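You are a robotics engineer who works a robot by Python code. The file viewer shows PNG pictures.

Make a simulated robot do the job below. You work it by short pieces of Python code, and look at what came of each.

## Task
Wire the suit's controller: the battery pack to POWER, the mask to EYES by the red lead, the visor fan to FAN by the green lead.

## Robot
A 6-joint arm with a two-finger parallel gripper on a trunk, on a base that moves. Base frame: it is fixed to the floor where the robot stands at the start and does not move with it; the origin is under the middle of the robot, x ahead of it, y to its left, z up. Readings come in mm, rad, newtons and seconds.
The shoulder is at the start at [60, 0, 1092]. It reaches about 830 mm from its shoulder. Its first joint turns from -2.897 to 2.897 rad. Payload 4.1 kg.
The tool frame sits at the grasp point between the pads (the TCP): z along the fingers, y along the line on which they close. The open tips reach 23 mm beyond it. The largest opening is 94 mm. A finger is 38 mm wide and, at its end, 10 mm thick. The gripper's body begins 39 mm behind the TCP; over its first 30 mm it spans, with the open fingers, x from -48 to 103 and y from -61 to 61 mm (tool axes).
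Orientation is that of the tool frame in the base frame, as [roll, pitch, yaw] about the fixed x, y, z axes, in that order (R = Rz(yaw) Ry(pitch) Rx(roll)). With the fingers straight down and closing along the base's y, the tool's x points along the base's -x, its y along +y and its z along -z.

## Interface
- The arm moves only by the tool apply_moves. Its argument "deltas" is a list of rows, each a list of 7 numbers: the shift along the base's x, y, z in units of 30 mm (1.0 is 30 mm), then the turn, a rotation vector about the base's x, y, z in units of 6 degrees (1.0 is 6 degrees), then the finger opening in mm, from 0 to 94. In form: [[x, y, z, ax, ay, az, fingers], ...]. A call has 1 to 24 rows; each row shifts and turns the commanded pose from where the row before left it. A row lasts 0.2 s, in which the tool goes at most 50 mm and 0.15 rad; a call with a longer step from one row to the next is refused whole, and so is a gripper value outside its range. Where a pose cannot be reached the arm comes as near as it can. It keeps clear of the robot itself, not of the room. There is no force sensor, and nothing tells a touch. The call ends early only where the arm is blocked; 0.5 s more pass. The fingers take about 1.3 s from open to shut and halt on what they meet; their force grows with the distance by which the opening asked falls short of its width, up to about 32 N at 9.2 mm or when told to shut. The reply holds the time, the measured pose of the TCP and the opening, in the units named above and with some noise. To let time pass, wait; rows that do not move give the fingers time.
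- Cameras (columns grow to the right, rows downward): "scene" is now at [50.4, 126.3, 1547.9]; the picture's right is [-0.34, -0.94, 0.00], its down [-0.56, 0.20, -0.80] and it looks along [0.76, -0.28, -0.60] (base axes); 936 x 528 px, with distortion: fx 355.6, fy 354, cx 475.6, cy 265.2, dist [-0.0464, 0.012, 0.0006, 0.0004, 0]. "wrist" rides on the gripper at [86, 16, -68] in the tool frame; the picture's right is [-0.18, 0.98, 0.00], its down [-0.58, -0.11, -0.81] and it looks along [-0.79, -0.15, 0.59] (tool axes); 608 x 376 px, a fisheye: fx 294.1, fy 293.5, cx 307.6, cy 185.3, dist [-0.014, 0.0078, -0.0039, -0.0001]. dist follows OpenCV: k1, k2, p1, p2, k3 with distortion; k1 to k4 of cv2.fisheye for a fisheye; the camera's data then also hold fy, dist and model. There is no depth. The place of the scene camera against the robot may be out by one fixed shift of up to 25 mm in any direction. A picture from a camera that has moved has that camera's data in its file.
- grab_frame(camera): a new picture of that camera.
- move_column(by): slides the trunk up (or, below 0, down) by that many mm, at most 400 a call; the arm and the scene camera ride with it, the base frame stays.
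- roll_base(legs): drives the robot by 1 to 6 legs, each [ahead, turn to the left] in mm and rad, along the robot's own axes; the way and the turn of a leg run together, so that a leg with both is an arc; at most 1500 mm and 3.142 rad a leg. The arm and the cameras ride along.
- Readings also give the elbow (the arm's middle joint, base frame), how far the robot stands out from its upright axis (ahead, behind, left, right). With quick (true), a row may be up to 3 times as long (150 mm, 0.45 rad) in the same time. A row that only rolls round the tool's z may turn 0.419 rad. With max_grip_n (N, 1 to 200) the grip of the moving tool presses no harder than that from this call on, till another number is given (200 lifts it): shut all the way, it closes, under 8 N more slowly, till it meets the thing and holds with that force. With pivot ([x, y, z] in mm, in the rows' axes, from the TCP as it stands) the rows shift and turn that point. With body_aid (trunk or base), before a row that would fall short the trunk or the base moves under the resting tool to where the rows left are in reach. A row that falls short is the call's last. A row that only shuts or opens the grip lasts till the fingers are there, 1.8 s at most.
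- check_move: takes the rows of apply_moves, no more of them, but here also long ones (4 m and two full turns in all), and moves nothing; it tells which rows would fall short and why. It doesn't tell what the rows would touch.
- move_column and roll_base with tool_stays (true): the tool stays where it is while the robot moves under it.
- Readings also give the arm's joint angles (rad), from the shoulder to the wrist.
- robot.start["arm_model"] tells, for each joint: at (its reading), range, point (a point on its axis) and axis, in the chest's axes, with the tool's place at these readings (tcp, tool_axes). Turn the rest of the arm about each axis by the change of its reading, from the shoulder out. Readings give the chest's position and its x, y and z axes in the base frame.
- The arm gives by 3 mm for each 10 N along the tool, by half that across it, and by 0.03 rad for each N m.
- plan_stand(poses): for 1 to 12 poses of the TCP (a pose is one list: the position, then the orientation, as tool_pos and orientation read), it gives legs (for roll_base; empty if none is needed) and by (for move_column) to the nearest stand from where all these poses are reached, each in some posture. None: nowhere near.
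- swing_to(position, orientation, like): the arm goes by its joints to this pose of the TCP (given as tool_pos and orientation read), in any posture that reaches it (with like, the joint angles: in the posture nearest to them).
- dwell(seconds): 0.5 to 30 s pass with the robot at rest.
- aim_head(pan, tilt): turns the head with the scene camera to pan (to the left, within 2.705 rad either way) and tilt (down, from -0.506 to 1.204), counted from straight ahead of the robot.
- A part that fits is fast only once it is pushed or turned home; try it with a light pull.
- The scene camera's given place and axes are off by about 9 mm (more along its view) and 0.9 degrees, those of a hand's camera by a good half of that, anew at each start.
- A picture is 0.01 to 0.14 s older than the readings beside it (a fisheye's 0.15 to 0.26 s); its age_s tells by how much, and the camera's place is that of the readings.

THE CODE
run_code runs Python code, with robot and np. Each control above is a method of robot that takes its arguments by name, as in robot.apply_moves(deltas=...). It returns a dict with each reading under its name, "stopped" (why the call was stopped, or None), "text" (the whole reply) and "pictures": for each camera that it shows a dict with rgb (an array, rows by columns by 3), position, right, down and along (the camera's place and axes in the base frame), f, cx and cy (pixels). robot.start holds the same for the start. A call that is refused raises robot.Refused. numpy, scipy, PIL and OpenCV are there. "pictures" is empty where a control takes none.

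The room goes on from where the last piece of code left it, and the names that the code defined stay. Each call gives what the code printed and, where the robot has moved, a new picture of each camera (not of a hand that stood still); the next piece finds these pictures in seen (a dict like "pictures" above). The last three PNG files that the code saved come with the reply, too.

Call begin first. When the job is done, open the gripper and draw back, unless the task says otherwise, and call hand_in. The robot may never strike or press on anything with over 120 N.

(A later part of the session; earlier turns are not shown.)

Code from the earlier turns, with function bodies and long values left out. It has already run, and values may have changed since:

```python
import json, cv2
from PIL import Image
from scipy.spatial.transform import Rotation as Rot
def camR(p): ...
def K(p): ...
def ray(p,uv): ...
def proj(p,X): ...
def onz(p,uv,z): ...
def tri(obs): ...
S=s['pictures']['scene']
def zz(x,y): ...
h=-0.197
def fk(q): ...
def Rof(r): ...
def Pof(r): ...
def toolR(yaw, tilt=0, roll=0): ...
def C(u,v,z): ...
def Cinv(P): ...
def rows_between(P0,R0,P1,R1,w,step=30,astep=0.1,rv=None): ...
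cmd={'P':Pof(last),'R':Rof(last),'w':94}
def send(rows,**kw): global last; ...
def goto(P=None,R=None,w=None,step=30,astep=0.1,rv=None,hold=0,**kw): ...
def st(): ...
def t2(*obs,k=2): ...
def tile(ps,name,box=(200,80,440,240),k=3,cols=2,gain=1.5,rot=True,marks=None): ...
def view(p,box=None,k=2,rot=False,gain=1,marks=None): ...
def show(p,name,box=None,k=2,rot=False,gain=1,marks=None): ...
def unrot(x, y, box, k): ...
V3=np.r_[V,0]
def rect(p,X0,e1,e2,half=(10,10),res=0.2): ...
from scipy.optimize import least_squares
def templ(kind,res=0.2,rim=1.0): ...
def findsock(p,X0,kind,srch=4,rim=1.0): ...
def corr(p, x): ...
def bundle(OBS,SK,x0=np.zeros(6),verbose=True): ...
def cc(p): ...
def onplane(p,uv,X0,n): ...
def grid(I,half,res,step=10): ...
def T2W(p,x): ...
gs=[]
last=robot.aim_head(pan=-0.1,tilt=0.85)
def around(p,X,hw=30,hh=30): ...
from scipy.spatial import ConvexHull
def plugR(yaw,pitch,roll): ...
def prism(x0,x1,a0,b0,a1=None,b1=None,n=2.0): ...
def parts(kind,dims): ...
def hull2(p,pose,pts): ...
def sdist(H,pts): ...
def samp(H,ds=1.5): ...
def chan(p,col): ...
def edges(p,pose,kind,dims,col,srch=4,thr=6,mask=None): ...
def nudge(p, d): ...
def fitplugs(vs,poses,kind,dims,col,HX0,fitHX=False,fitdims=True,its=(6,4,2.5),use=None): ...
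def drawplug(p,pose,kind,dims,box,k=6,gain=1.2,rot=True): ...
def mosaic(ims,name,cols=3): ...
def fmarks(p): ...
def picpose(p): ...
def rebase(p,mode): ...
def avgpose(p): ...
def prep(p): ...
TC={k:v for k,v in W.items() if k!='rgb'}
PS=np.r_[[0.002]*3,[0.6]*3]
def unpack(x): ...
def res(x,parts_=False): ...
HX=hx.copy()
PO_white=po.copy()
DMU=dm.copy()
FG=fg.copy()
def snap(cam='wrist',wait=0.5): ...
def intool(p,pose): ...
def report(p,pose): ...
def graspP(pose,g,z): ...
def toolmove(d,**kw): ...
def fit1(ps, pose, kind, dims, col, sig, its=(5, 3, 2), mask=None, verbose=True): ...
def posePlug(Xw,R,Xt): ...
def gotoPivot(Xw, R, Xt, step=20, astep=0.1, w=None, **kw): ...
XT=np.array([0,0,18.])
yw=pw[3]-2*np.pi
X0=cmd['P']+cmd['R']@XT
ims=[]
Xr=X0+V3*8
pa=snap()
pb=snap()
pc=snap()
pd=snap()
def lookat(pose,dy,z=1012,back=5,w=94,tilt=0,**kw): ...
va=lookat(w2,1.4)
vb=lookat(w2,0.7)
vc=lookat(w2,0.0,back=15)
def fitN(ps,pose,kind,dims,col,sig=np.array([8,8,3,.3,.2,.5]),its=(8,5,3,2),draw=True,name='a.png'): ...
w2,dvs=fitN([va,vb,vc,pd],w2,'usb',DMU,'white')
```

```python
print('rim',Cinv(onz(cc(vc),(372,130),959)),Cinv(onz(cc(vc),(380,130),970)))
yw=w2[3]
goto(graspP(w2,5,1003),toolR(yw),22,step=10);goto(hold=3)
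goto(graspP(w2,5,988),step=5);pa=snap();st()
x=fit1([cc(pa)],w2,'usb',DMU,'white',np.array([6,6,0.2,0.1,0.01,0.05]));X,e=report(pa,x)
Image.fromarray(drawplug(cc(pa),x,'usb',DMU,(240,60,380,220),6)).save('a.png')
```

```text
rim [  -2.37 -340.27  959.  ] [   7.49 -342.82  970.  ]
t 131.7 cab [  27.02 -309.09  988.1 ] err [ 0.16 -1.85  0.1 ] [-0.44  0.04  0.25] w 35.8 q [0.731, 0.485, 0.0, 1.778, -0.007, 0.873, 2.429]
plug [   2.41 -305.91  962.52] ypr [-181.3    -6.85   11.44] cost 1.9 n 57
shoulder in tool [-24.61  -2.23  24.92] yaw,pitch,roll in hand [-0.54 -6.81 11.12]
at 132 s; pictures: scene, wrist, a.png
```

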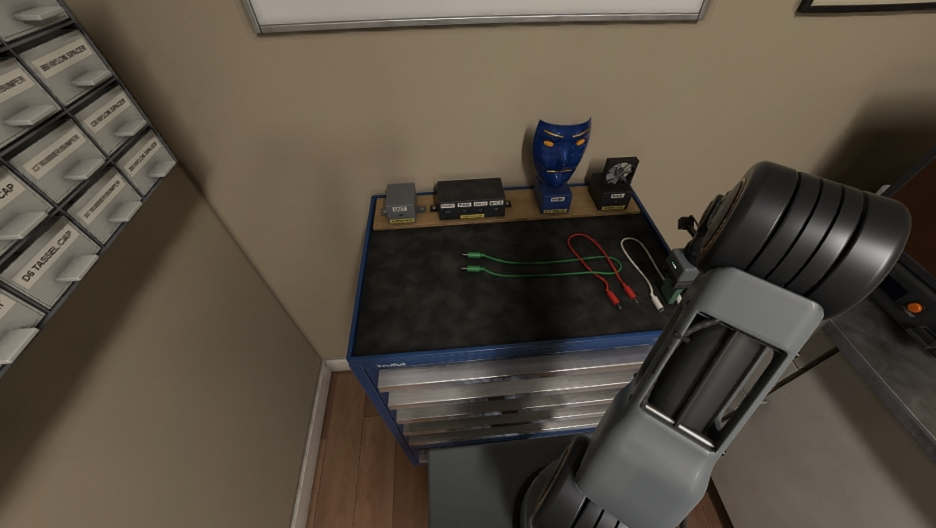

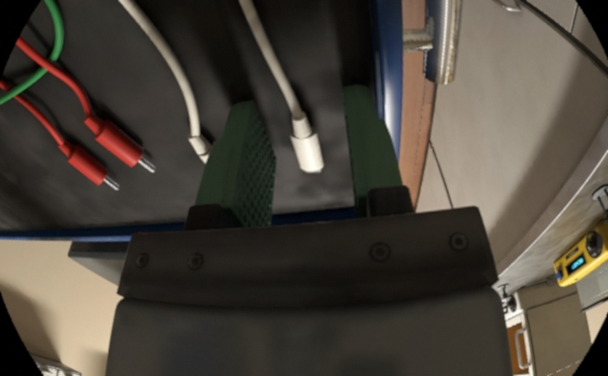

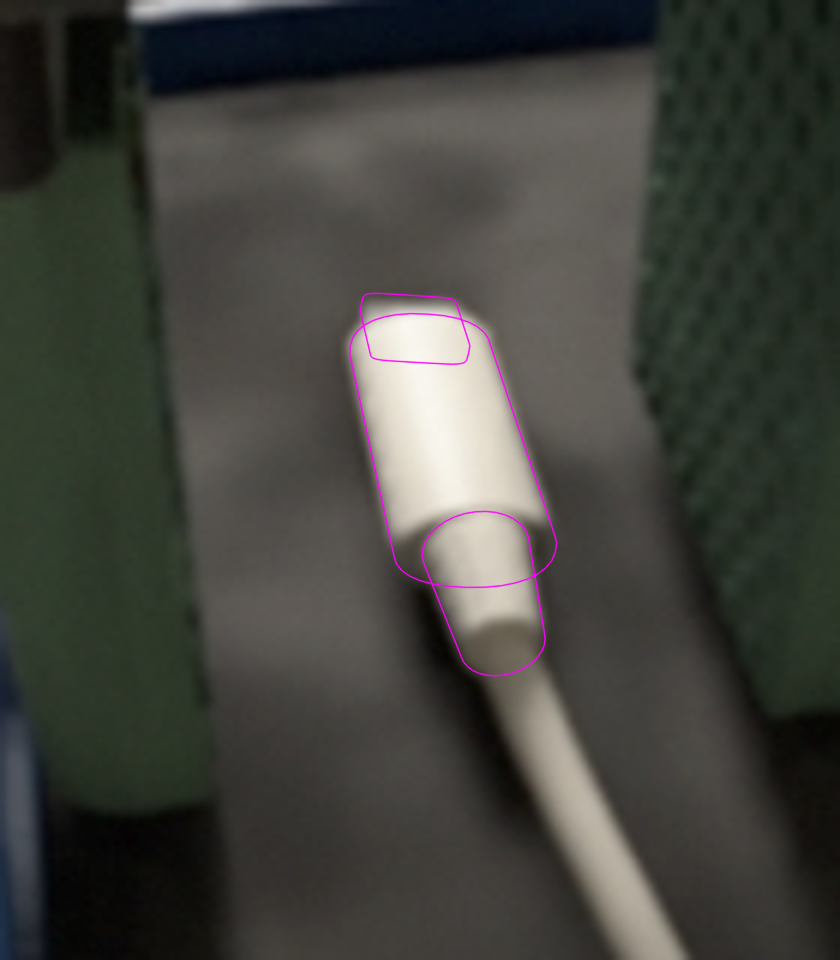

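```python
goto(w=20,hold=3,max_grip_n=200)
toolmove((0,-2.0,0));P=cmd['P'].copy();P[2]=983;goto(P,step=3);pa=snap();st();print(Cinv(pa['tcp']))
x=fit1([cc(pa)],w2,'usb',DMU,'white',np.array([6,6,0.2,0.1,0.01,0.05]));X,e=report(pa,x)
Image.fromarray(drawplug(cc(pa),x,'usb',DMU,(240,60,380,220),6)).save('a.png')
```

```text
t 135.0 cab [  26.88 -306.87  983.7 ] err [ 0.04 -1.6   0.7 ] [ 0.09 -0.02  0.37] w 19.9 q [0.731, 0.49, 0.0, 1.784, 0.0, 0.866, 2.426]
[  26.97 -306.61  983.94]
plug [  -0.06 -306.45  962.57] ypr [-181.13   -7.03    7.46] cost 1.1 n 57
shoulder in tool [-27.02   0.24  21.38] yaw,pitch,roll in hand [-0.34 -7.05  7.57]
at 135 s; pictures: scene, wrist, a.png
```

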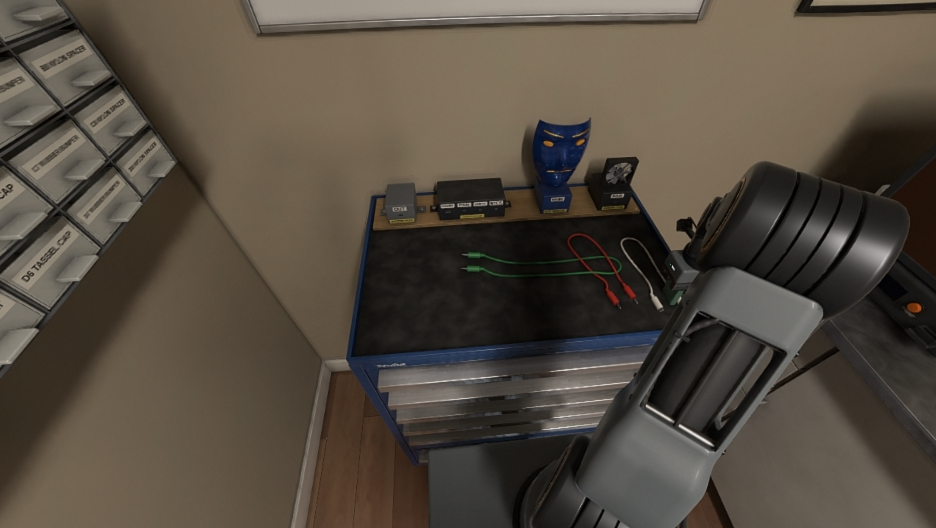

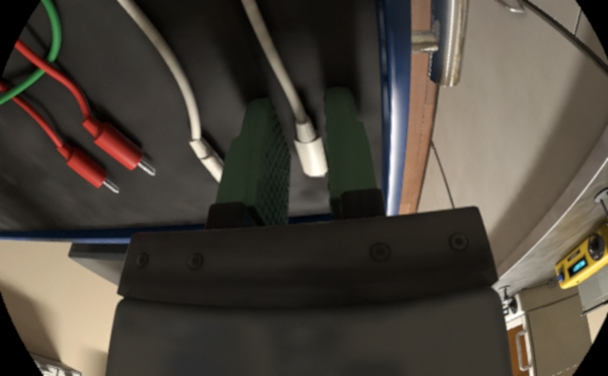

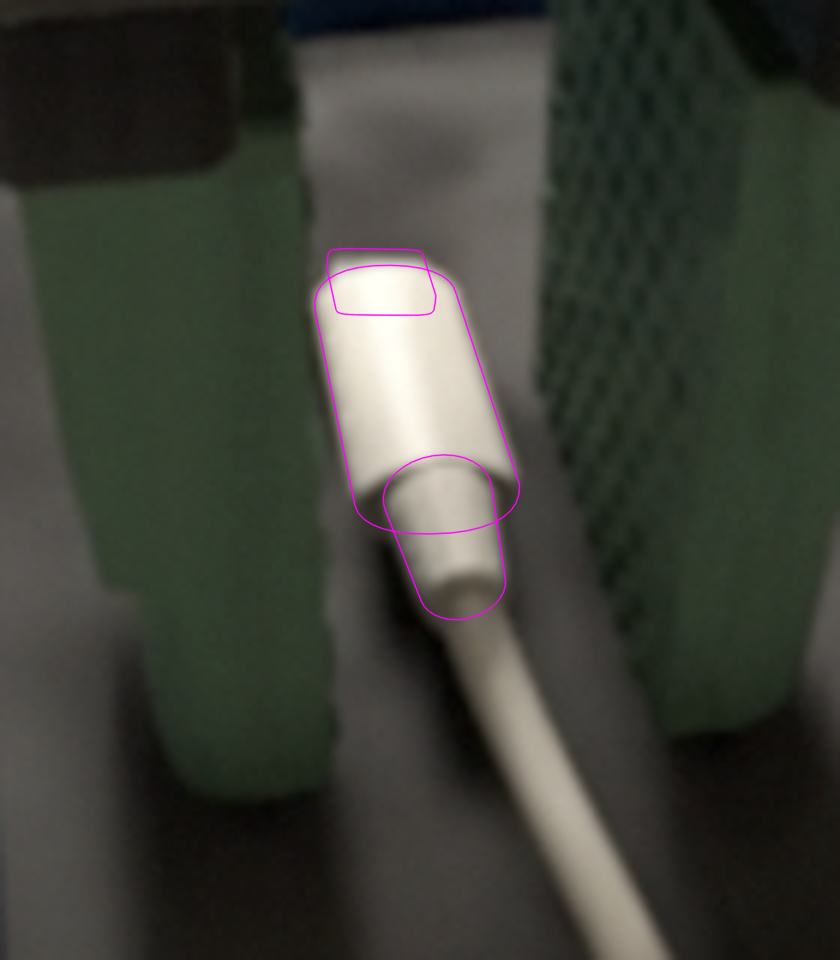

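```python
toolmove((-1.0,0,0));pa=snap()
goto(w=0,hold=5,max_grip_n=15);pb=snap();st()
P=cmd['P'].copy();P[2]+=30;goto(P,step=6);pc=snap();st()
tile([pa,pb,pc],'a.png',box=(270,80,360,210),k=6,cols=3,gain=1.1)
```

```text
t 138.4 cab [  26.12 -307.64  982.5 ] err [ 0.11 -2.41 -0.5 ] [ 0.09 -0.02  0.37] w 10.8 q [0.733, 0.489, 0.0, 1.789, 0.0, 0.864, 2.424]
t 140.3 cab [  27.63 -305.5  1012.1 ] err [ 2.01 -0.61 -0.9 ] [ 0.07 -0.13  0.37] w 10.8 q [0.73, 0.436, 0.0, 1.768, 0.0, 0.935, 2.428]
at 140 s; pictures: scene, wrist, a.png
```

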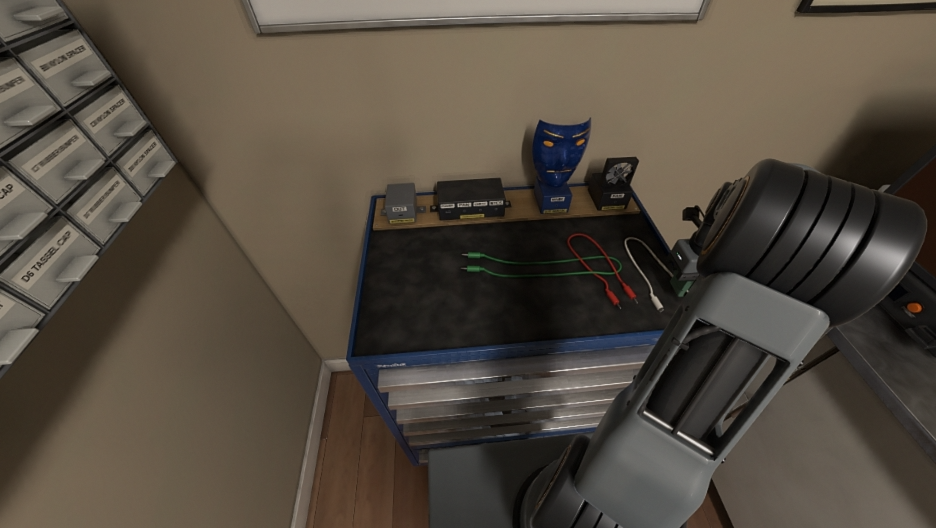

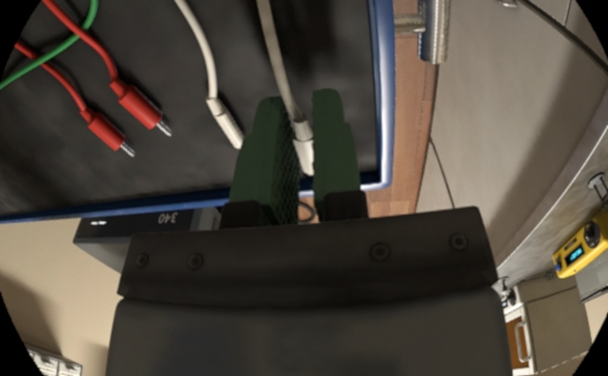

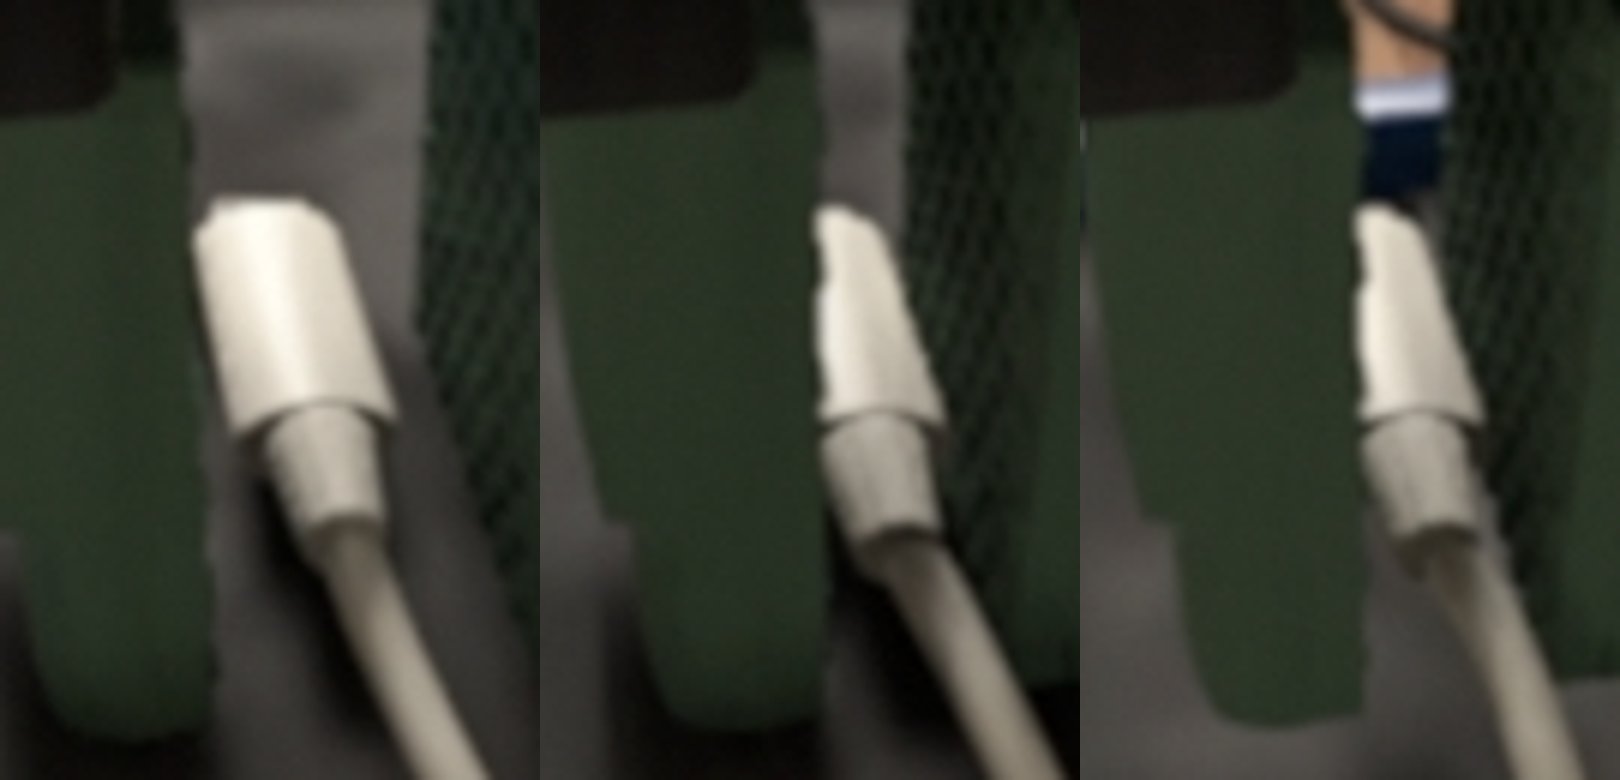

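```python
def path_rows(wps,step=30,astep=0.1):
    P,R=cmd['P'],cmd['R'];rows=[]
    for P1,R1 in wps:
        rows+=rows_between(P,R,P1,R1,cmd['w'],step,astep);P,R=np.array(P1,float),R1
    return rows
def check(wps):
    P,R=cmd['P'],cmd['R'];rows=[]
    n=max(1,24//len(wps))
    for P1,R1 in wps:
        rv=Rot.from_matrix(R1@R.T).as_rotvec();d=np.array(P1)-P
        rows+=[[*map(float,d/n/30),*map(float,np.degrees(rv)/n/6),float(cmd['w'])]]*n;P,R=np.array(P1,float),R1
    return robot.check_move(deltas=rows)['text']
def follow(wps,step=30,astep=0.1,**kw):
    ok=send(path_rows(wps,step,astep),**kw)
    if ok: cmd['P'],cmd['R']=np.array(wps[-1][0],float),wps[-1][1]
    return ok
def ik(P,R,q0,chestP=None,chestR=None):
    cP=np.array(last['chest position']);cR=np.array(last['chest axes']).T
    Pc=cR.T@(np.array(P)-cP);Rc=cR.T@R;idx=[0,1,3,4,5,6]
    def f(x):
        q=np.zeros(7);q[idx]=x;p,r,_=fk(q);return np.r_[p-Pc,200*Rot.from_matrix(r@Rc.T).as_rotvec()]
    so=least_squares(f,np.array(q0)[idx]);q=np.zeros(7);q[idx]=so.x;return q,np.linalg.norm(so.fun)
def iktrace(wps,n=4):
    P,R=cmd['P'],cmd['R'];q=np.array(last['joint angles'])
    for P1,R1 in wps:
        rv=Rot.from_matrix(R1@R.T).as_rotvec()
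        for i in range(1,n+1): q,e=ik(P+(P1-P)*i/n,Rot.from_rotvec(rv*i/n).as_matrix()@R,q)
        pts=fk(q)[2];cP=np.array(last['chest position']);cR=np.array(last['chest axes']).T
        print(Cinv(P1),q,round(e,1),'elbow',Cinv(cP+cR@pts[3]),'wrist',Cinv(cP+cR@pts[5]));P,R=P1,R1
print('parts cabinet far top corner',Cinv(tri([(S,(141,64)),(sc_ if 0 else gs[0],(296,155))])[0]),'bottom',Cinv(tri([(S,(214,210)),(gs[0],(326,301))])[0]))
print(Cinv(seen['scene']['position']))
Y=h-np.pi
wps=[(C(70,-280,1150),toolR(Y,0,-0.3)),(C(60,-240,1300),toolR(Y,0,-0.8)),(C(20,-180,1420),toolR(Y,0,-1.3)),(C(-20,0,1450),toolR(Y,0,-1.57)),(C(-110,165,1460),toolR(Y,0,-1.57))]
iktrace(wps);print(check(wps))
```

```text
parts cabinet far top corner [ 238.17  618.21 1479.9 ] bottom [ 186.35  579.64 1222.3 ]
[-333.3   154.55 1524.3 ]
[  70. -280. 1150.] [0.71 0.46 0.   1.32 0.23 1.56 2.41] 0.0 elbow [-185.83 -113.1  1355.11] wrist [  69.96 -332.22 1319.11]
[  60. -240. 1300.] [0.77 0.56 0.   0.86 0.7  2.21 2.66] 0.0 elbow [-174.9  -138.68 1336.78] wrist [  59.95 -366.91 1423.36]
[  20. -180. 1420.] [0.81 0.43 0.   0.93 1.4  2.4  3.17] 0.0 elbow [-202.95 -118.98 1360.4 ] wrist [  19.95 -350.52 1467.38]
[ -20.   -0. 1450.] [ 0.54 -0.09  0.    1.64  1.58  2.11  3.17] 0.0 elbow [-308.95   -5.81 1405.77] wrist [ -20.05 -176.99 1450.17]
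[-110.  165. 1460.] [ 0.05 -0.52  0.    1.96  1.58  1.62  3.27] 0.0 elbow [-438.92    4.42 1380.72] wrist [-110.04  -12.01 1460.17]
would fall short: row 7, 8, 9, 10, 11, 12 (row 7: joint 5 at its end (1 is at the shoulder); short by 11.0 mm and 0.035 rad; another posture of the arm reaches the last pose; with body_aid the robot looks for a place from which the rows are in reach)
at 140 s; pictures: scene, wrist
```

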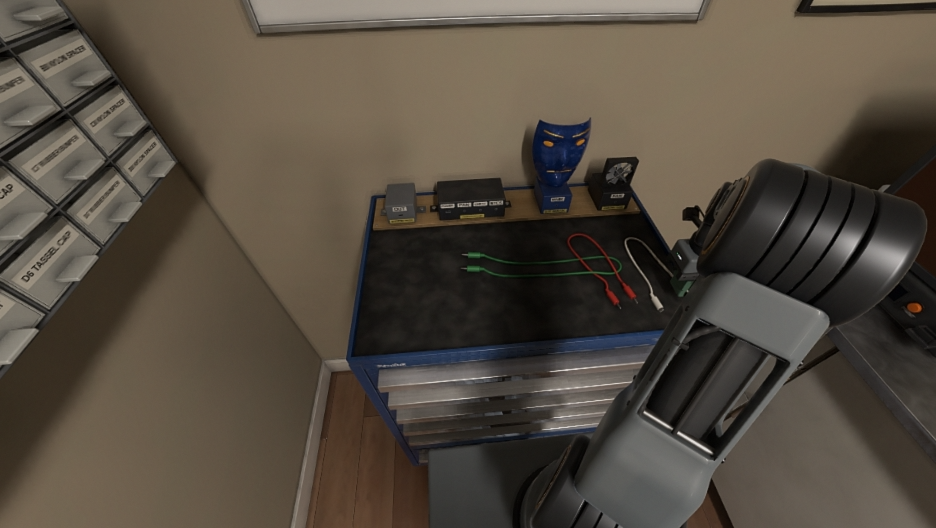

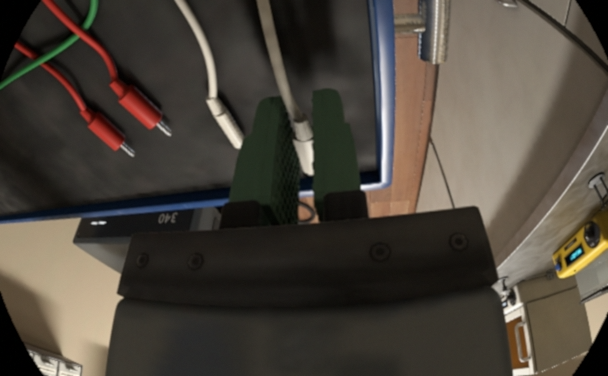

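```python
def spinR(az,tilt,spin): return toolR(h+az,tilt)@Rot.from_euler('z',spin).as_matrix()
wpsA=[(C(60,-290,1130),toolR(h-2.4)),(C(70,-270,1220),toolR(h-1.2,0.1)),(C(80,-260,1320),toolR(h-0.5,0.7)),(C(80,-240,1440),toolR(h-0.3,1.4))]
wpsB=[(C(90,0,1450),toolR(h+0.3,1.57)),(C(0,160,1460),toolR(h+1.1,1.57)),(C(-140,175,1470),spinR(1.7,1.57,0))]
iktrace(wpsA+wpsB+[(C(-140,175,1470),spinR(1.7,1.57,1.3))]);print(check(wpsA+wpsB));print(spinR(1.7,1.57,1.3))
```

```text
[  60. -290. 1130.] [0.66 0.35 0.   1.52 0.   1.27 1.75] 0.0 elbow [-203.81  -87.64 1372.34] wrist [  59.94 -289.9  1307.  ]
[  70. -270. 1220.] [ 0.59  0.27  0.    1.38 -0.06  1.42  0.62] 0.0 elbow [-218.55  -66.29 1383.35] wrist [  63.49 -253.46 1396.11]
[  80. -260. 1320.] [ 0.61 -0.04  0.    1.57  0.08  0.92 -0.13] 0.0 elbow [-296.06  -15.34 1404.95] wrist [ -20.16 -205.3  1455.33]
[  80. -240. 1440.] [ 0.69 -0.23  0.    1.71  0.97  0.46 -0.99] 0.0 elbow [-344.21   21.39 1403.74] wrist [ -86.66 -188.41 1470.04]
[  90.    0. 1450.] [ 0.21 -0.41  0.    1.92  1.45  0.51 -1.44] 0.0 elbow [-405.52   17.42 1392.21] wrist [ -79.13  -52.28 1450.11]
[  -0.  160. 1460.] [-0.01 -0.43  0.    1.9   1.52  1.09 -1.46] 0.0 elbow [-411.86   -3.35 1390.85] wrist [ -80.34    2.26 1460.11]
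[-140.  175. 1470.] [-0.   -0.53  0.    1.94  1.59  1.69 -1.4 ] 0.0 elbow [-443.43   -2.5  1378.82] wrist [-117.24   -0.53 1470.11]
[-140.  175. 1470.] [-0.   -0.53  0.    1.94  1.59  1.69 -0.1 ] 0.0 elbow [-443.47   -2.49 1378.8 ] wrist [-117.28   -0.54 1470.11]
every row is in reach
[[-0.96 -0.27  0.07]
 [ 0.07  0.02  1.  ]
 [-0.27  0.96 -0.  ]]
at 140 s; pictures: scene, wrist
```

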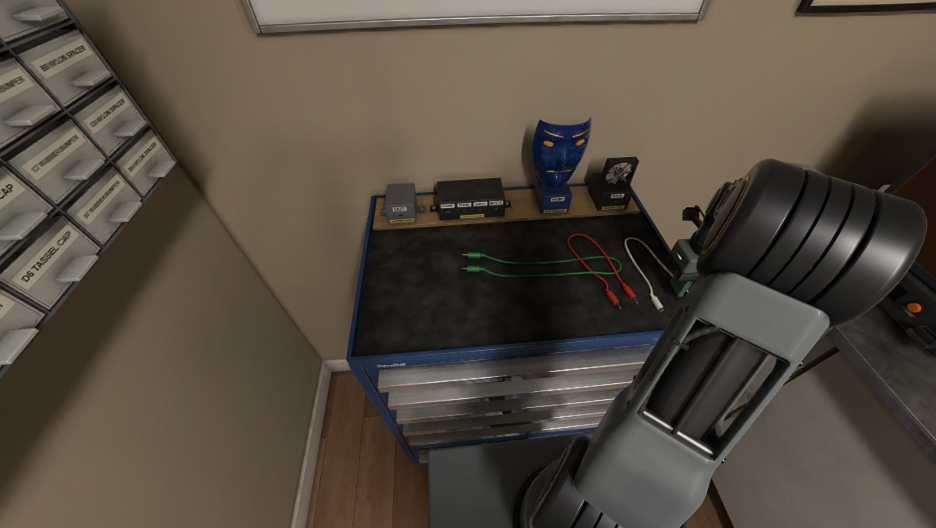

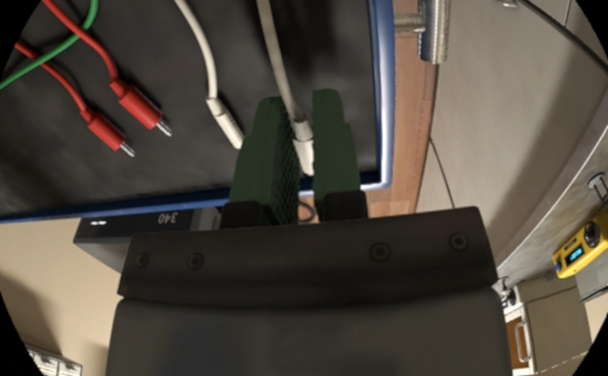

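```python
hold_ref=pc
last=robot.aim_head(pan=-0.35,tilt=0.7)
ps=[]
for wp in wpsA:
    follow([wp],step=20,astep=0.1);st();ps.append(snap('scene'))
pd=snap()
tile(ps,'a.png',box=(300,60,800,460),k=1,cols=2,rot=False,gain=1.2)
tile([hold_ref,pd],'b.png',box=(270,80,360,210),k=6,cols=2,gain=1.1)
```

```text
t 143.5 cab [  62.21 -291.77 1129.8 ] err [ 1.82 -2.17 -0.2 ] [-0.02  0.32  0.14] w 10.8 q [0.656, 0.36, 0.0, 1.511, -0.005, 1.272, 1.747]
t 147.2 cab [  72.18 -270.71 1219.5 ] err [ 2.   -1.12 -0.5 ] [ 0.25 -0.11  0.1 ] w 10.8 q [0.59, 0.274, 0.0, 1.368, -0.054, 1.419, 0.618]
t 150.1 cab [  81.05 -260.47 1319.7 ] err [ 0.94 -0.67 -0.3 ] [-0.27 -0.22  0.25] w 10.8 q [0.607, -0.038, 0.0, 1.571, 0.087, 0.908, -0.138]
t 152.7 cab [  81.12 -239.35 1439.1 ] err [ 1.22  0.42 -0.9 ] [-0.21 -0.02 -0.17] w 10.8 q [0.682, -0.234, 0.0, 1.721, 0.976, 0.45, -0.995]
at 154 s; pictures: scene, wrist, a.png, b.png
```

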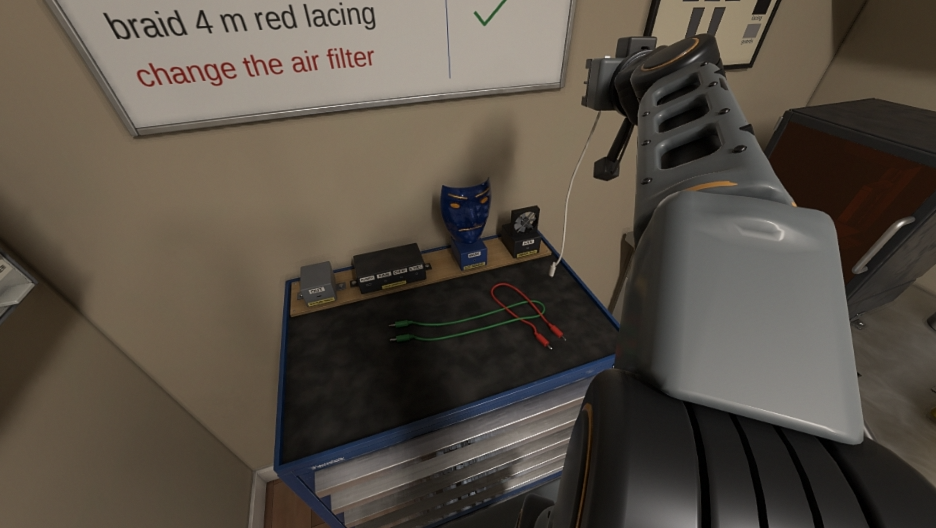

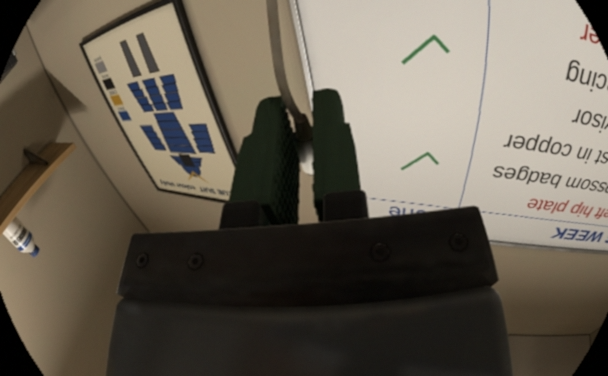

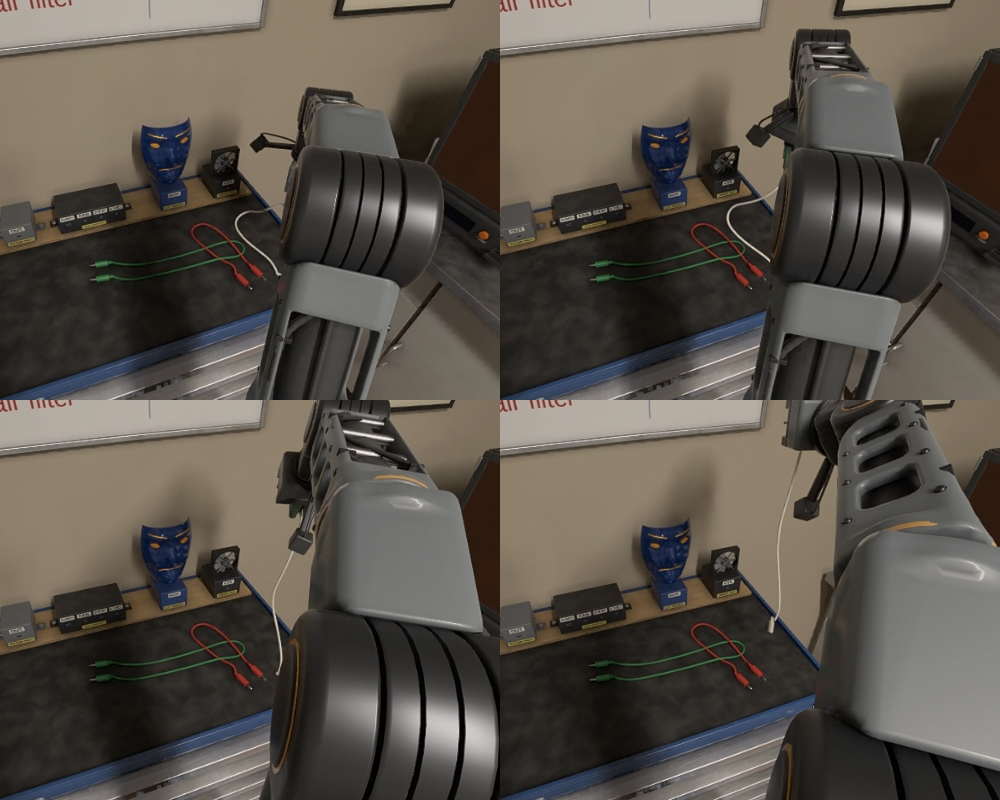

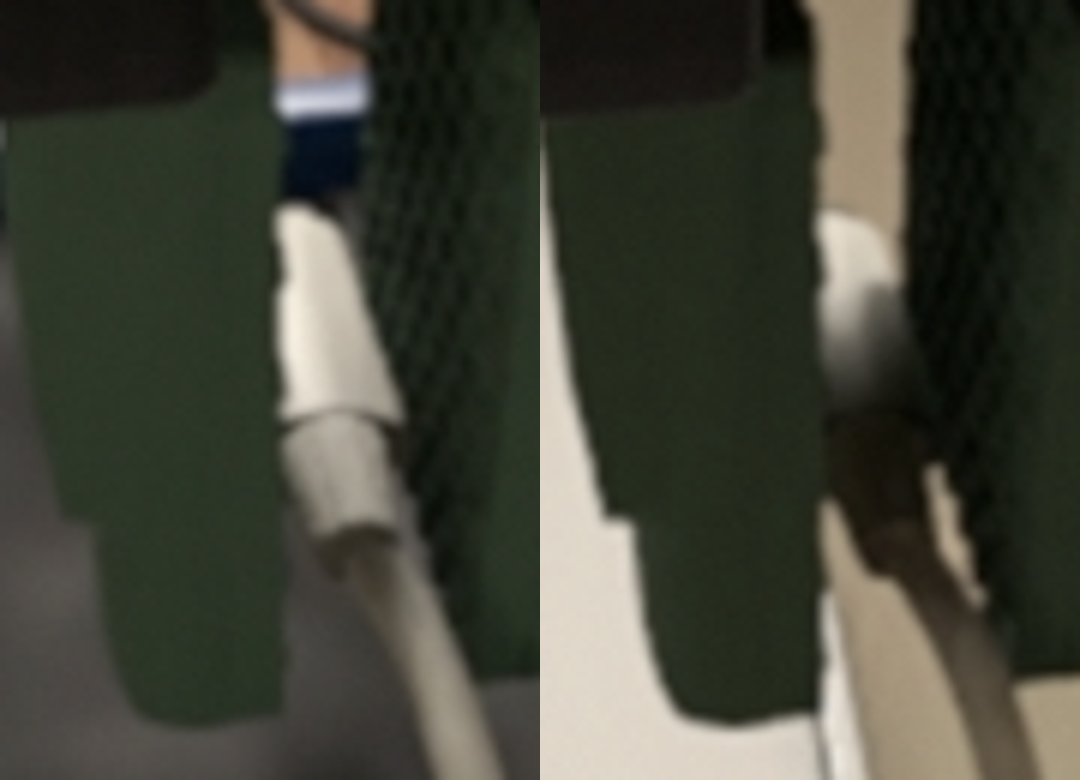

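```python
follow(wpsB,step=20,astep=0.08);st()
last=robot.aim_head(pan=0.15,tilt=0.3)
sA=snap('scene',1.0)
print(Cinv(sA['position']),proj(sA,sA['tcp']))
```

```text
t 163.7 cab [-137.11  176.58 1468.2 ] err [ 3.14  0.98 -1.8 ] [-0.04 -0.2   0.34] w 10.9 q [-0.007, -0.529, 0.0, 1.944, 1.59, 1.693, -1.415]
[-308.03  184.27 1589.9 ] [535.68 385.29]
at 167 s; pictures: scene, wrist
```

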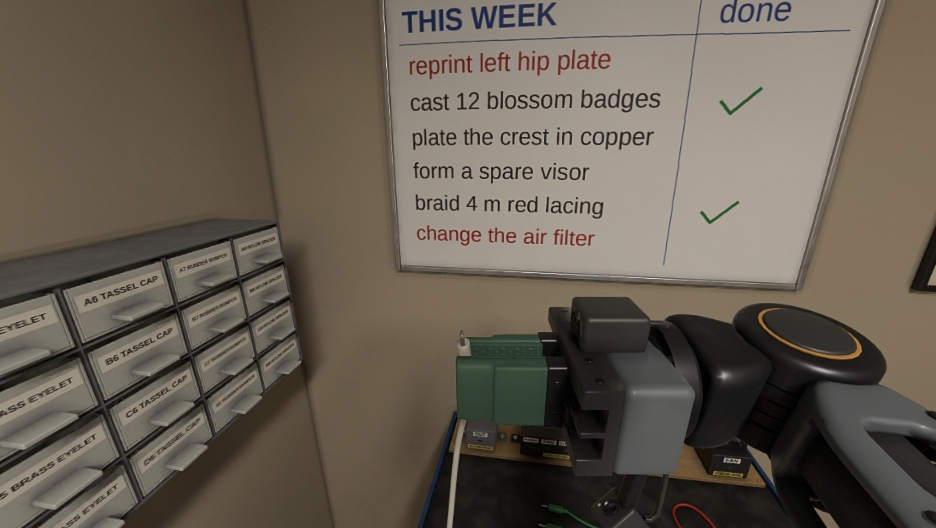

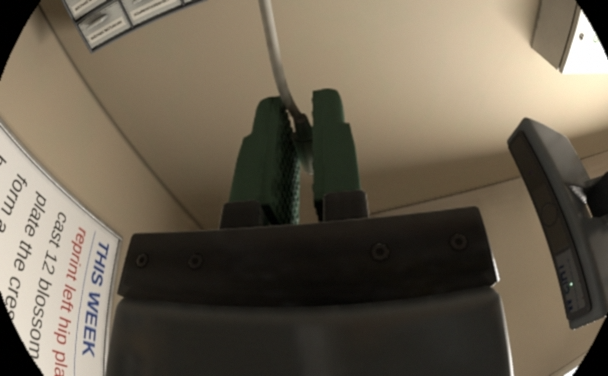

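```python
PP=C(-165,172,1515)
wps=[(PP,spinR(1.65,1.57,0.45))];iktrace(wps);print(check(wps))
pres=[]
for sp in (0.45,-0.1,-0.6,-1.1):
    if not follow([(PP,spinR(1.65,1.57,sp))],step=15,astep=0.1): break
    pres.append(snap('scene',1.0));st()
def boxat(p,Xt,hw,hh,off=(0,0)):
    uv=proj(p,T2W(p,Xt))+off;return (int(uv[0])-hw,int(uv[1])-hh,int(uv[0])+hw,int(uv[1])+hh)
tile(pres,'a.png',box=[boxat(p,(-15,0,15),70,60,(-35,0)) for p in pres],k=5,rot=False,gain=1.2)
```

```text
[-165.  172. 1515.] [ 0.02 -0.59  0.    1.83  1.6   1.66 -0.79] 0.0 elbow [-457.99    0.86 1371.9 ] wrist [-151.06   -4.46 1515.09]
every row is in reach
t 171.4 cab [-163.83  174.   1514.  ] err [ 1.54  1.73 -1.  ] [ 0.24 -0.21 -0.05] w 10.9 q [0.014, -0.588, 0.0, 1.838, 1.604, 1.655, -0.803]
t 174.4 cab [-161.9   172.55 1513.7 ] err [ 3.14 -0.07 -1.3 ] [ 0.01 -0.11 -0.  ] w 10.9 q [0.014, -0.583, 0.0, 1.831, 1.599, 1.655, -1.347]
t 177.2 cab [-162.79  174.92 1515.8 ] err [2.74 2.43 0.8 ] [-0.01 -0.1  -0.01] w 10.9 q [0.01, -0.583, 0.0, 1.829, 1.597, 1.653, -1.847]
t 179.7 cab [-162.73  173.1  1512.7 ] err [ 2.44  0.63 -2.3 ] [0.09 0.   0.08] w 10.9 q [0.012, -0.585, 0.0, 1.833, 1.6, 1.653, -2.349]
at 180 s; pictures: scene, wrist, a.png
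```

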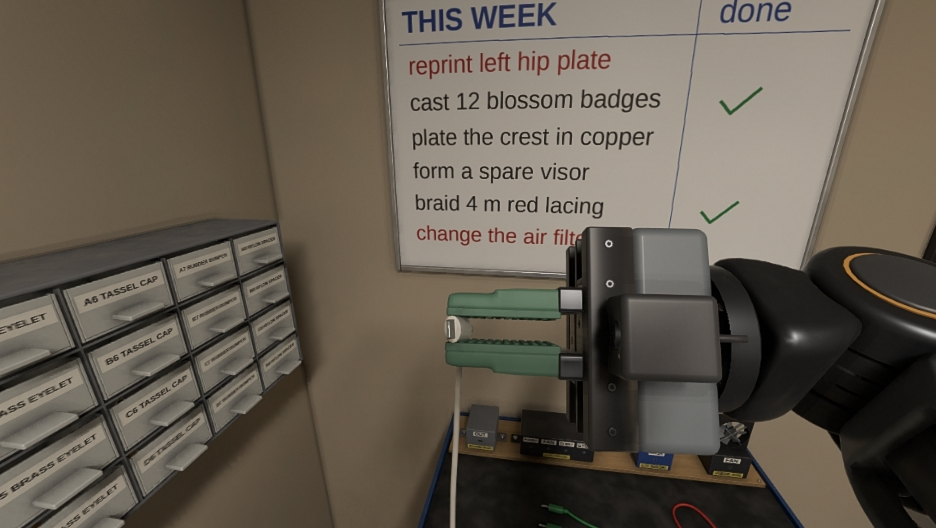

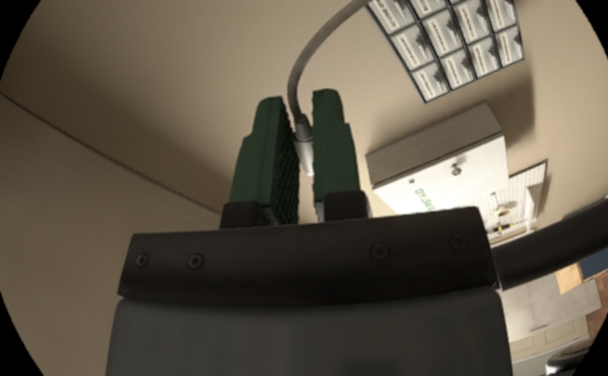

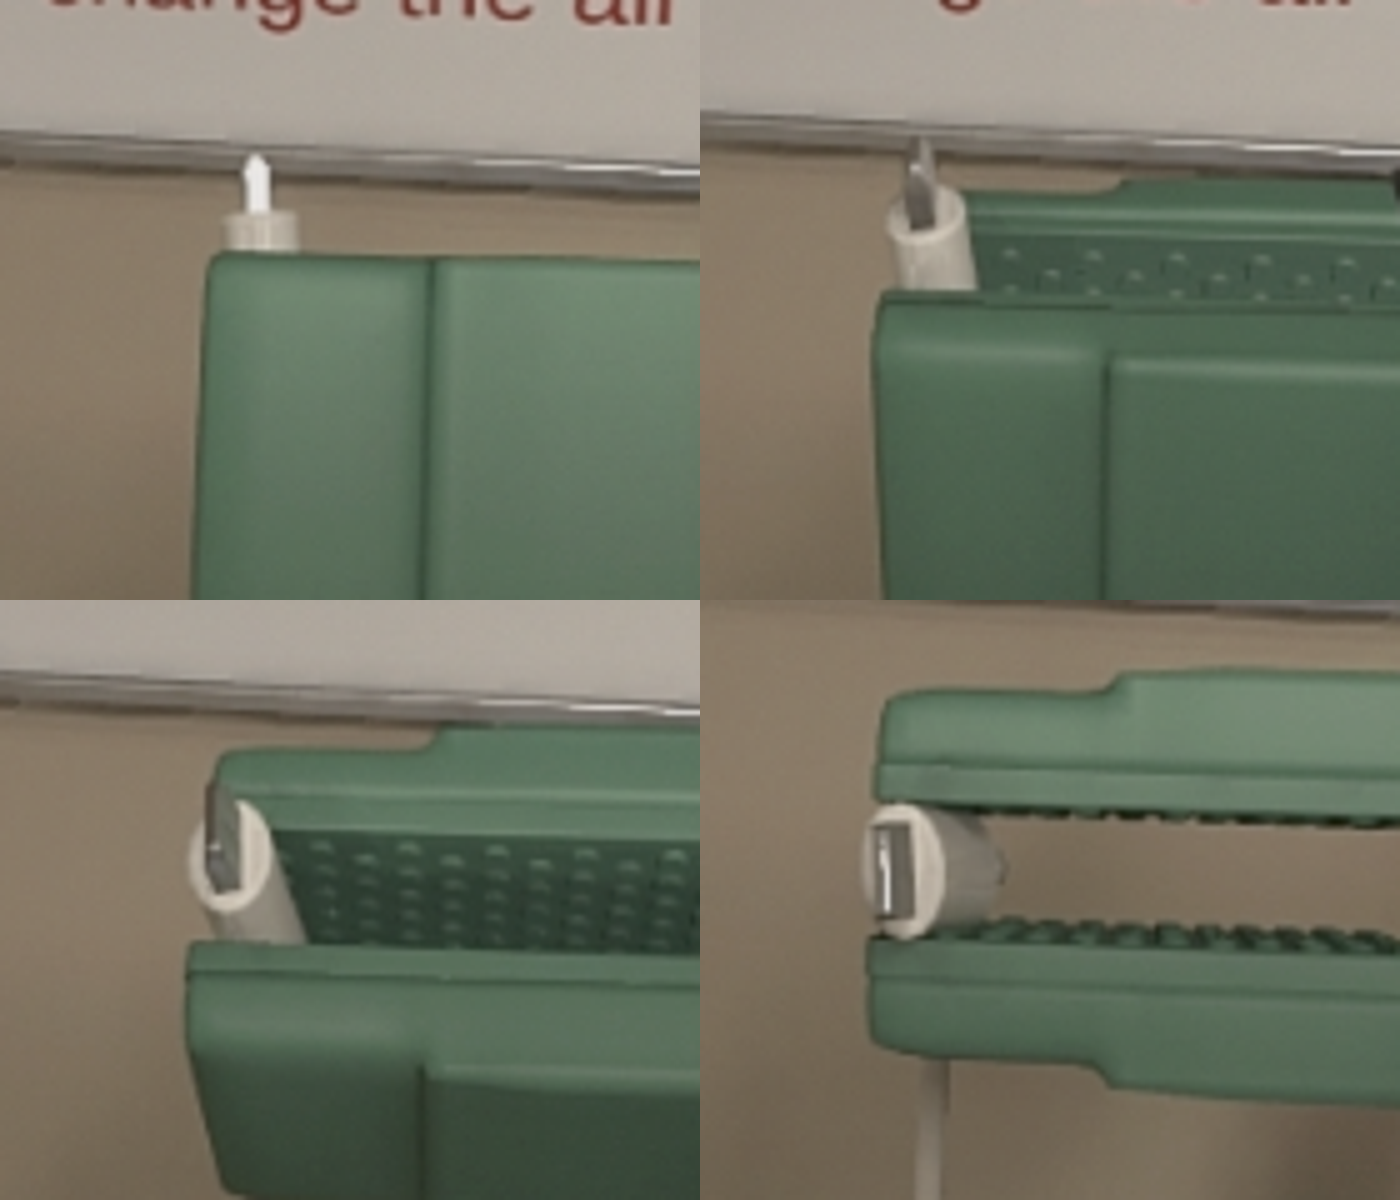

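```python
bxs=[]
for p,(x,y) in zip(pres,[(255,215),(225,215),(225,260),(200,270)]):
    b=boxat(p,(-15,0,15),70,60,(-35,0));cx_,cy_=b[0]+x//5,b[1]+y//5
    bxs.append((cx_-25,cy_-25,cx_+35,cy_+35))
print(bxs)
tile(pres,'a.png',box=bxs,k=12,rot=False,gain=1.2)
```

```text
[(435, 257, 495, 317), (433, 261, 493, 321), (428, 278, 488, 338), (427, 304, 487, 364)]
at 180 s; pictures: a.png
```

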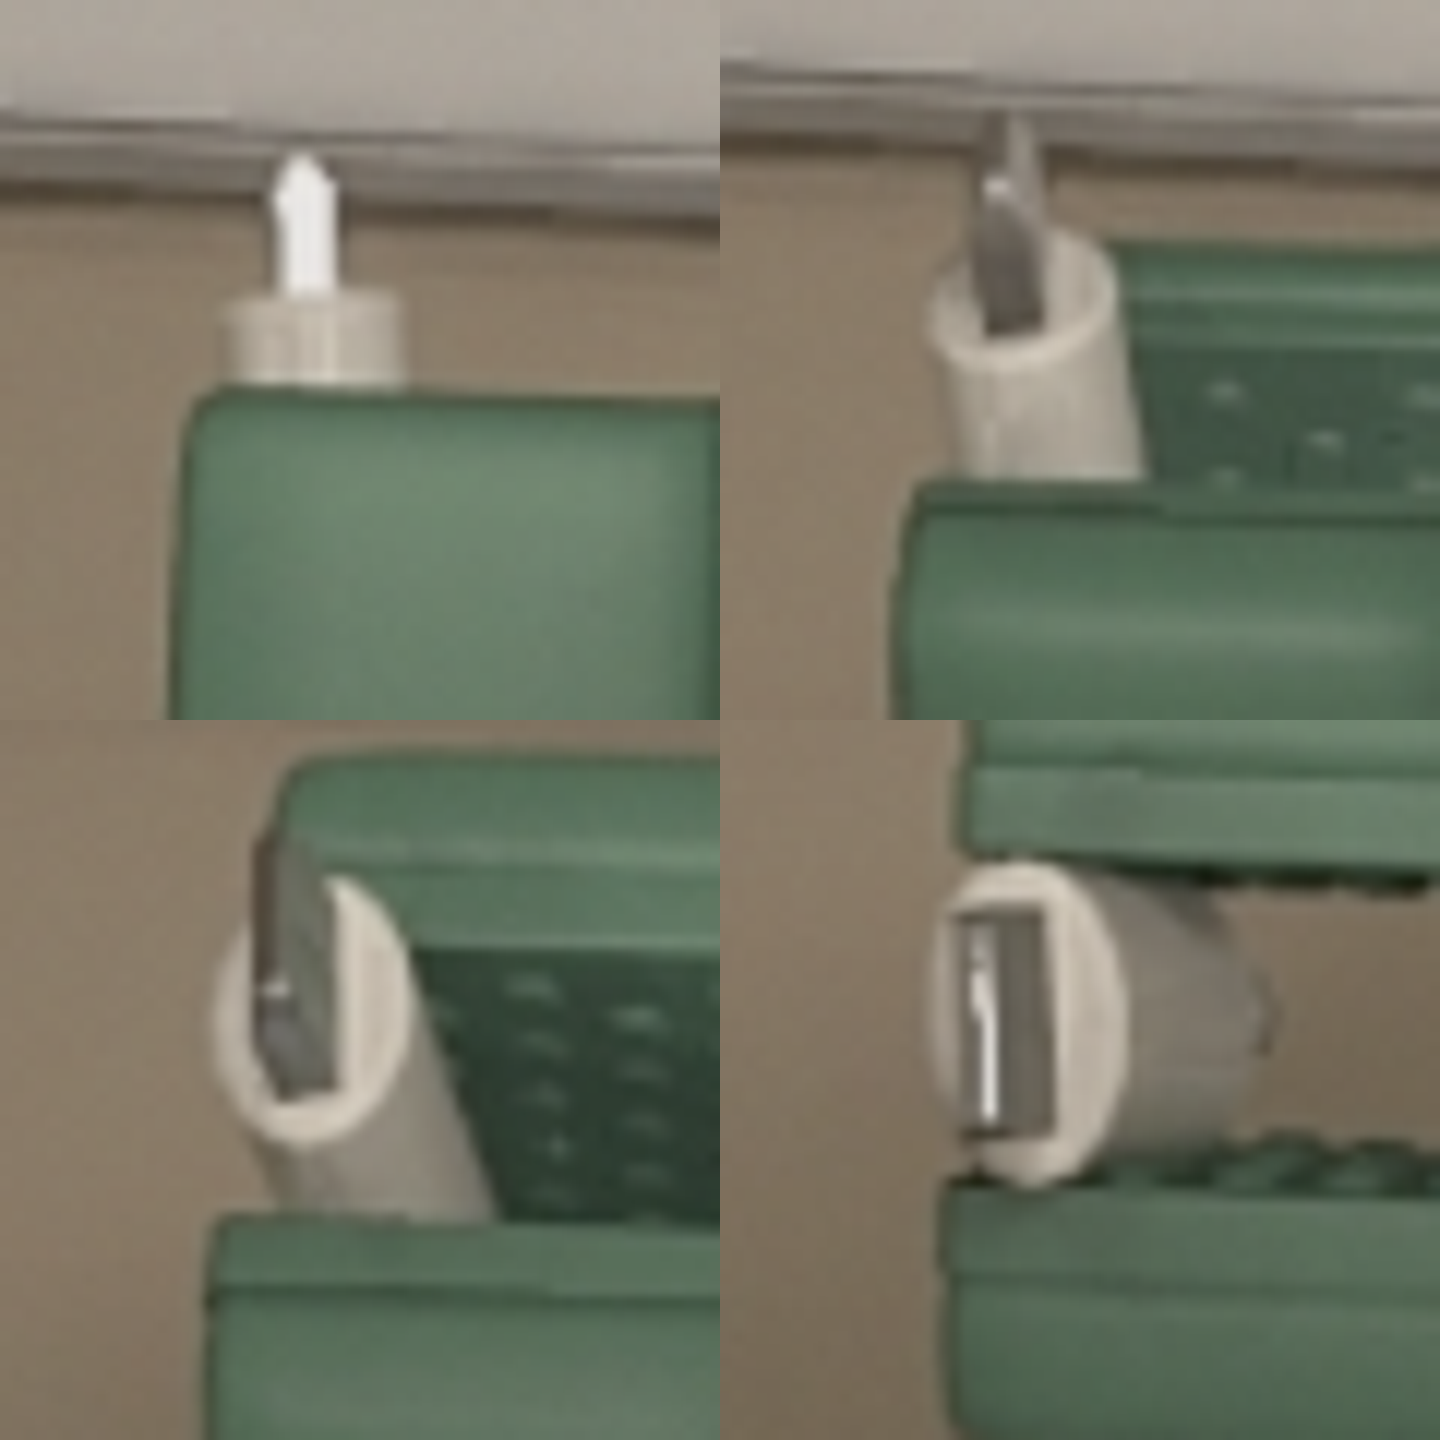

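```python
FLIP=np.diag([-1.,1,-1])
def inhand(x,pts):  # x: shoulder in tool, yaw,pitch,roll (as for a level tool)
    return x[:3]+np.array(pts,float)@(FLIP@plugR(*x[3:6])).T
def fit_pres(pres,bxs,k,PPTS,FPTS,FLINES,x0,SC0=np.zeros(6),sig=np.array([5,0.15,5,0.01,.3,.5])):
    n=len(pres);raw=lambda i,xy:np.array(bxs[i][:2])+(np.array(xy)+.5)/k-.5
    def res(x):
        r=[];qs=[corr(p,x[6:12]) for p in pres];dv=x[13:].reshape(n,3)
        pj=lambda i,X:proj(qs[i],T2W(pres[i],X)+dv[i])
        for i,X,xy,sg in PPTS:
            X=np.array(X,float)
            if X[0]>6: X[0]=x[12]
            r.append((pj(i,inhand(x[:6],X))-raw(i,xy))/sg)
        for i,sy,xy,sg in FPTS: r.append((pj(i,(-FG[0],sy*(pres[i]['w']/2+FG[1]),FG[2]))-raw(i,xy))/sg)
        for i,A,B,xy,sg in FLINES:
            a,b=pj(i,A),pj(i,B);t=(b-a)/np.linalg.norm(b-a);d=raw(i,xy)-a;r.append([(d[0]*t[1]-d[1]*t[0])/sg])
        return np.r_[np.concatenate(r),(x[:6]-x0)/sig,(x[6:9]-SC0[:3])/0.012,(x[9:12]-SC0[3:])/15,(x[12]-6.6)/0.5,dv.ravel()/0.7]
    so=least_squares(res,np.r_[x0,SC0,6.6,np.zeros(3*n)],x_scale=np.r_[1,1,1,.03,.03,.03,.01,.01,.01,5,5,5,1,np.ones(3*n)],loss='soft_l1');x=so.x
    sd=np.sqrt(np.diag(np.linalg.inv(so.jac.T@so.jac)))
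    print('shoulder',x[:3],sd[:3],'ypr',np.degrees(x[3:6]),np.degrees(sd[3:6]),'tip len',x[12],'cam',np.degrees(x[6:9]),x[9:12],'cost',so.cost);print(so.fun[:-(13+3*n)])
    return x
hw=pres[0]['w']/2+FG[1]
PPTS=[(0,(6.6,0,0),(302,152),.4),(0,(0,0,0),(311,292),.3),
(1,(6.6,3.4,0),(278,180),.5),(1,(6.6,-3.4,0),(290,115),.6),(1,(0,4.15,-1.25),(265,337),.3),(1,(0,4.15,1.25),(325,328),.3),(1,(0,0,0),(302,298),.4),
(2,(6.6,3.4,0),(275,268),.5),(2,(6.6,-3.4,0),(272,115),.5),(2,(0,4.15,-1.25),(279,378),.3),(2,(0,4.15,1.25),(339,370),.3),(2,(0,0,0),(312,290),.3),
(3,(6.6,-3.4,0),(257,210),.4),(3,(6.6,3.4,0),(270,398),.4),(3,(0,-4.15,1.25),(323,188),.25),(3,(0,4.15,1.25),(337,416),.25),(3,(0,0,0),(308,302),.25)]
FPTS=[(1,1,(200,480),.4),(2,1,(210,496),.3),(3,-1,(238,135),.3),(3,1,(222,460),.3)]
e1=lambda s:((-FG[0],s*hw,FG[2]),(-FG[0],s*hw,0))
FLINES=[(1,*e1(1),(720,490),.3),(2,*e1(1),(720,512),.3),(2,*e1(-1),(430,225),.3),(2,*e1(-1),(720,233),.3),(3,*e1(-1),(720,151),.3),(3,*e1(1),(720,483),.3),(0,(-FG[0],hw+2,FG[2]),(FG[0],hw+2,FG[2]),(167,720),.6)]
xf=fit_pres(pres,bxs,12,PPTS,FPTS,FLINES,np.array([-25,0,20,0,-0.12,0.15]))
IH=xf[:6].copy();SCX=xf[6:12].copy();print('tip in tool',inhand(IH,(xf[12],0,0)))
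def drawinhand(p,x,kind,dims,box=(270,80,360,210),k=7,gain=1.2,extra=None):
    q=corr(TC,HX);q['rgb']=p['rgb'];R=FLIP@plugR(*x[3:6]);a=view(q,box,k,False,gain,extra).copy()
    for pr in parts(kind,dims):
        uv=proj(q,x[:3]+pr@R.T);H=(uv[ConvexHull(uv).vertices]+.5-box[:2])*k-.5
        cv2.polylines(a,[np.round(H*16).astype(np.int32)],True,(255,0,255),1,cv2.LINE_AA,4)
    return a[::-1,::-1]
pe=snap()
mosaic([drawinhand(hold_ref,IH,'usb',DMU),drawinhand(pe,IH,'usb',DMU)],'a.png',2)
```

```text
shoulder [-23.83   0.03  19.59] [0.19 0.09 0.16] ypr [-0.17 -5.31  5.69] [0.56 1.27 1.24] tip len 6.240880468347339 cam [ 0.05  0.59 -0.01] [ 23.53  -1.58 -20.82] cost 17.931170376282353
[-0.07 -0.45 -0.62  0.31  0.1   0.41 -0.78 -0.11  0.35 -0.11  1.19  0.62 -0.23 -2.04 -0.02 -0.    0.84  0.12 -1.23  0.36  0.46  0.68 -1.01 -2.
 -0.01 -0.62 -0.71  0.37  2.07  0.03  1.39 -0.48 -1.94  0.33 -0.94 -0.63  0.64 -0.7  -0.32  0.09 -0.13  0.63  0.65 -0.44  0.36  0.4   0.07 -0.33
 -1.55]
tip in tool [-30.04   0.01  20.17]
at 180 s; pictures: scene, wrist, a.png
```

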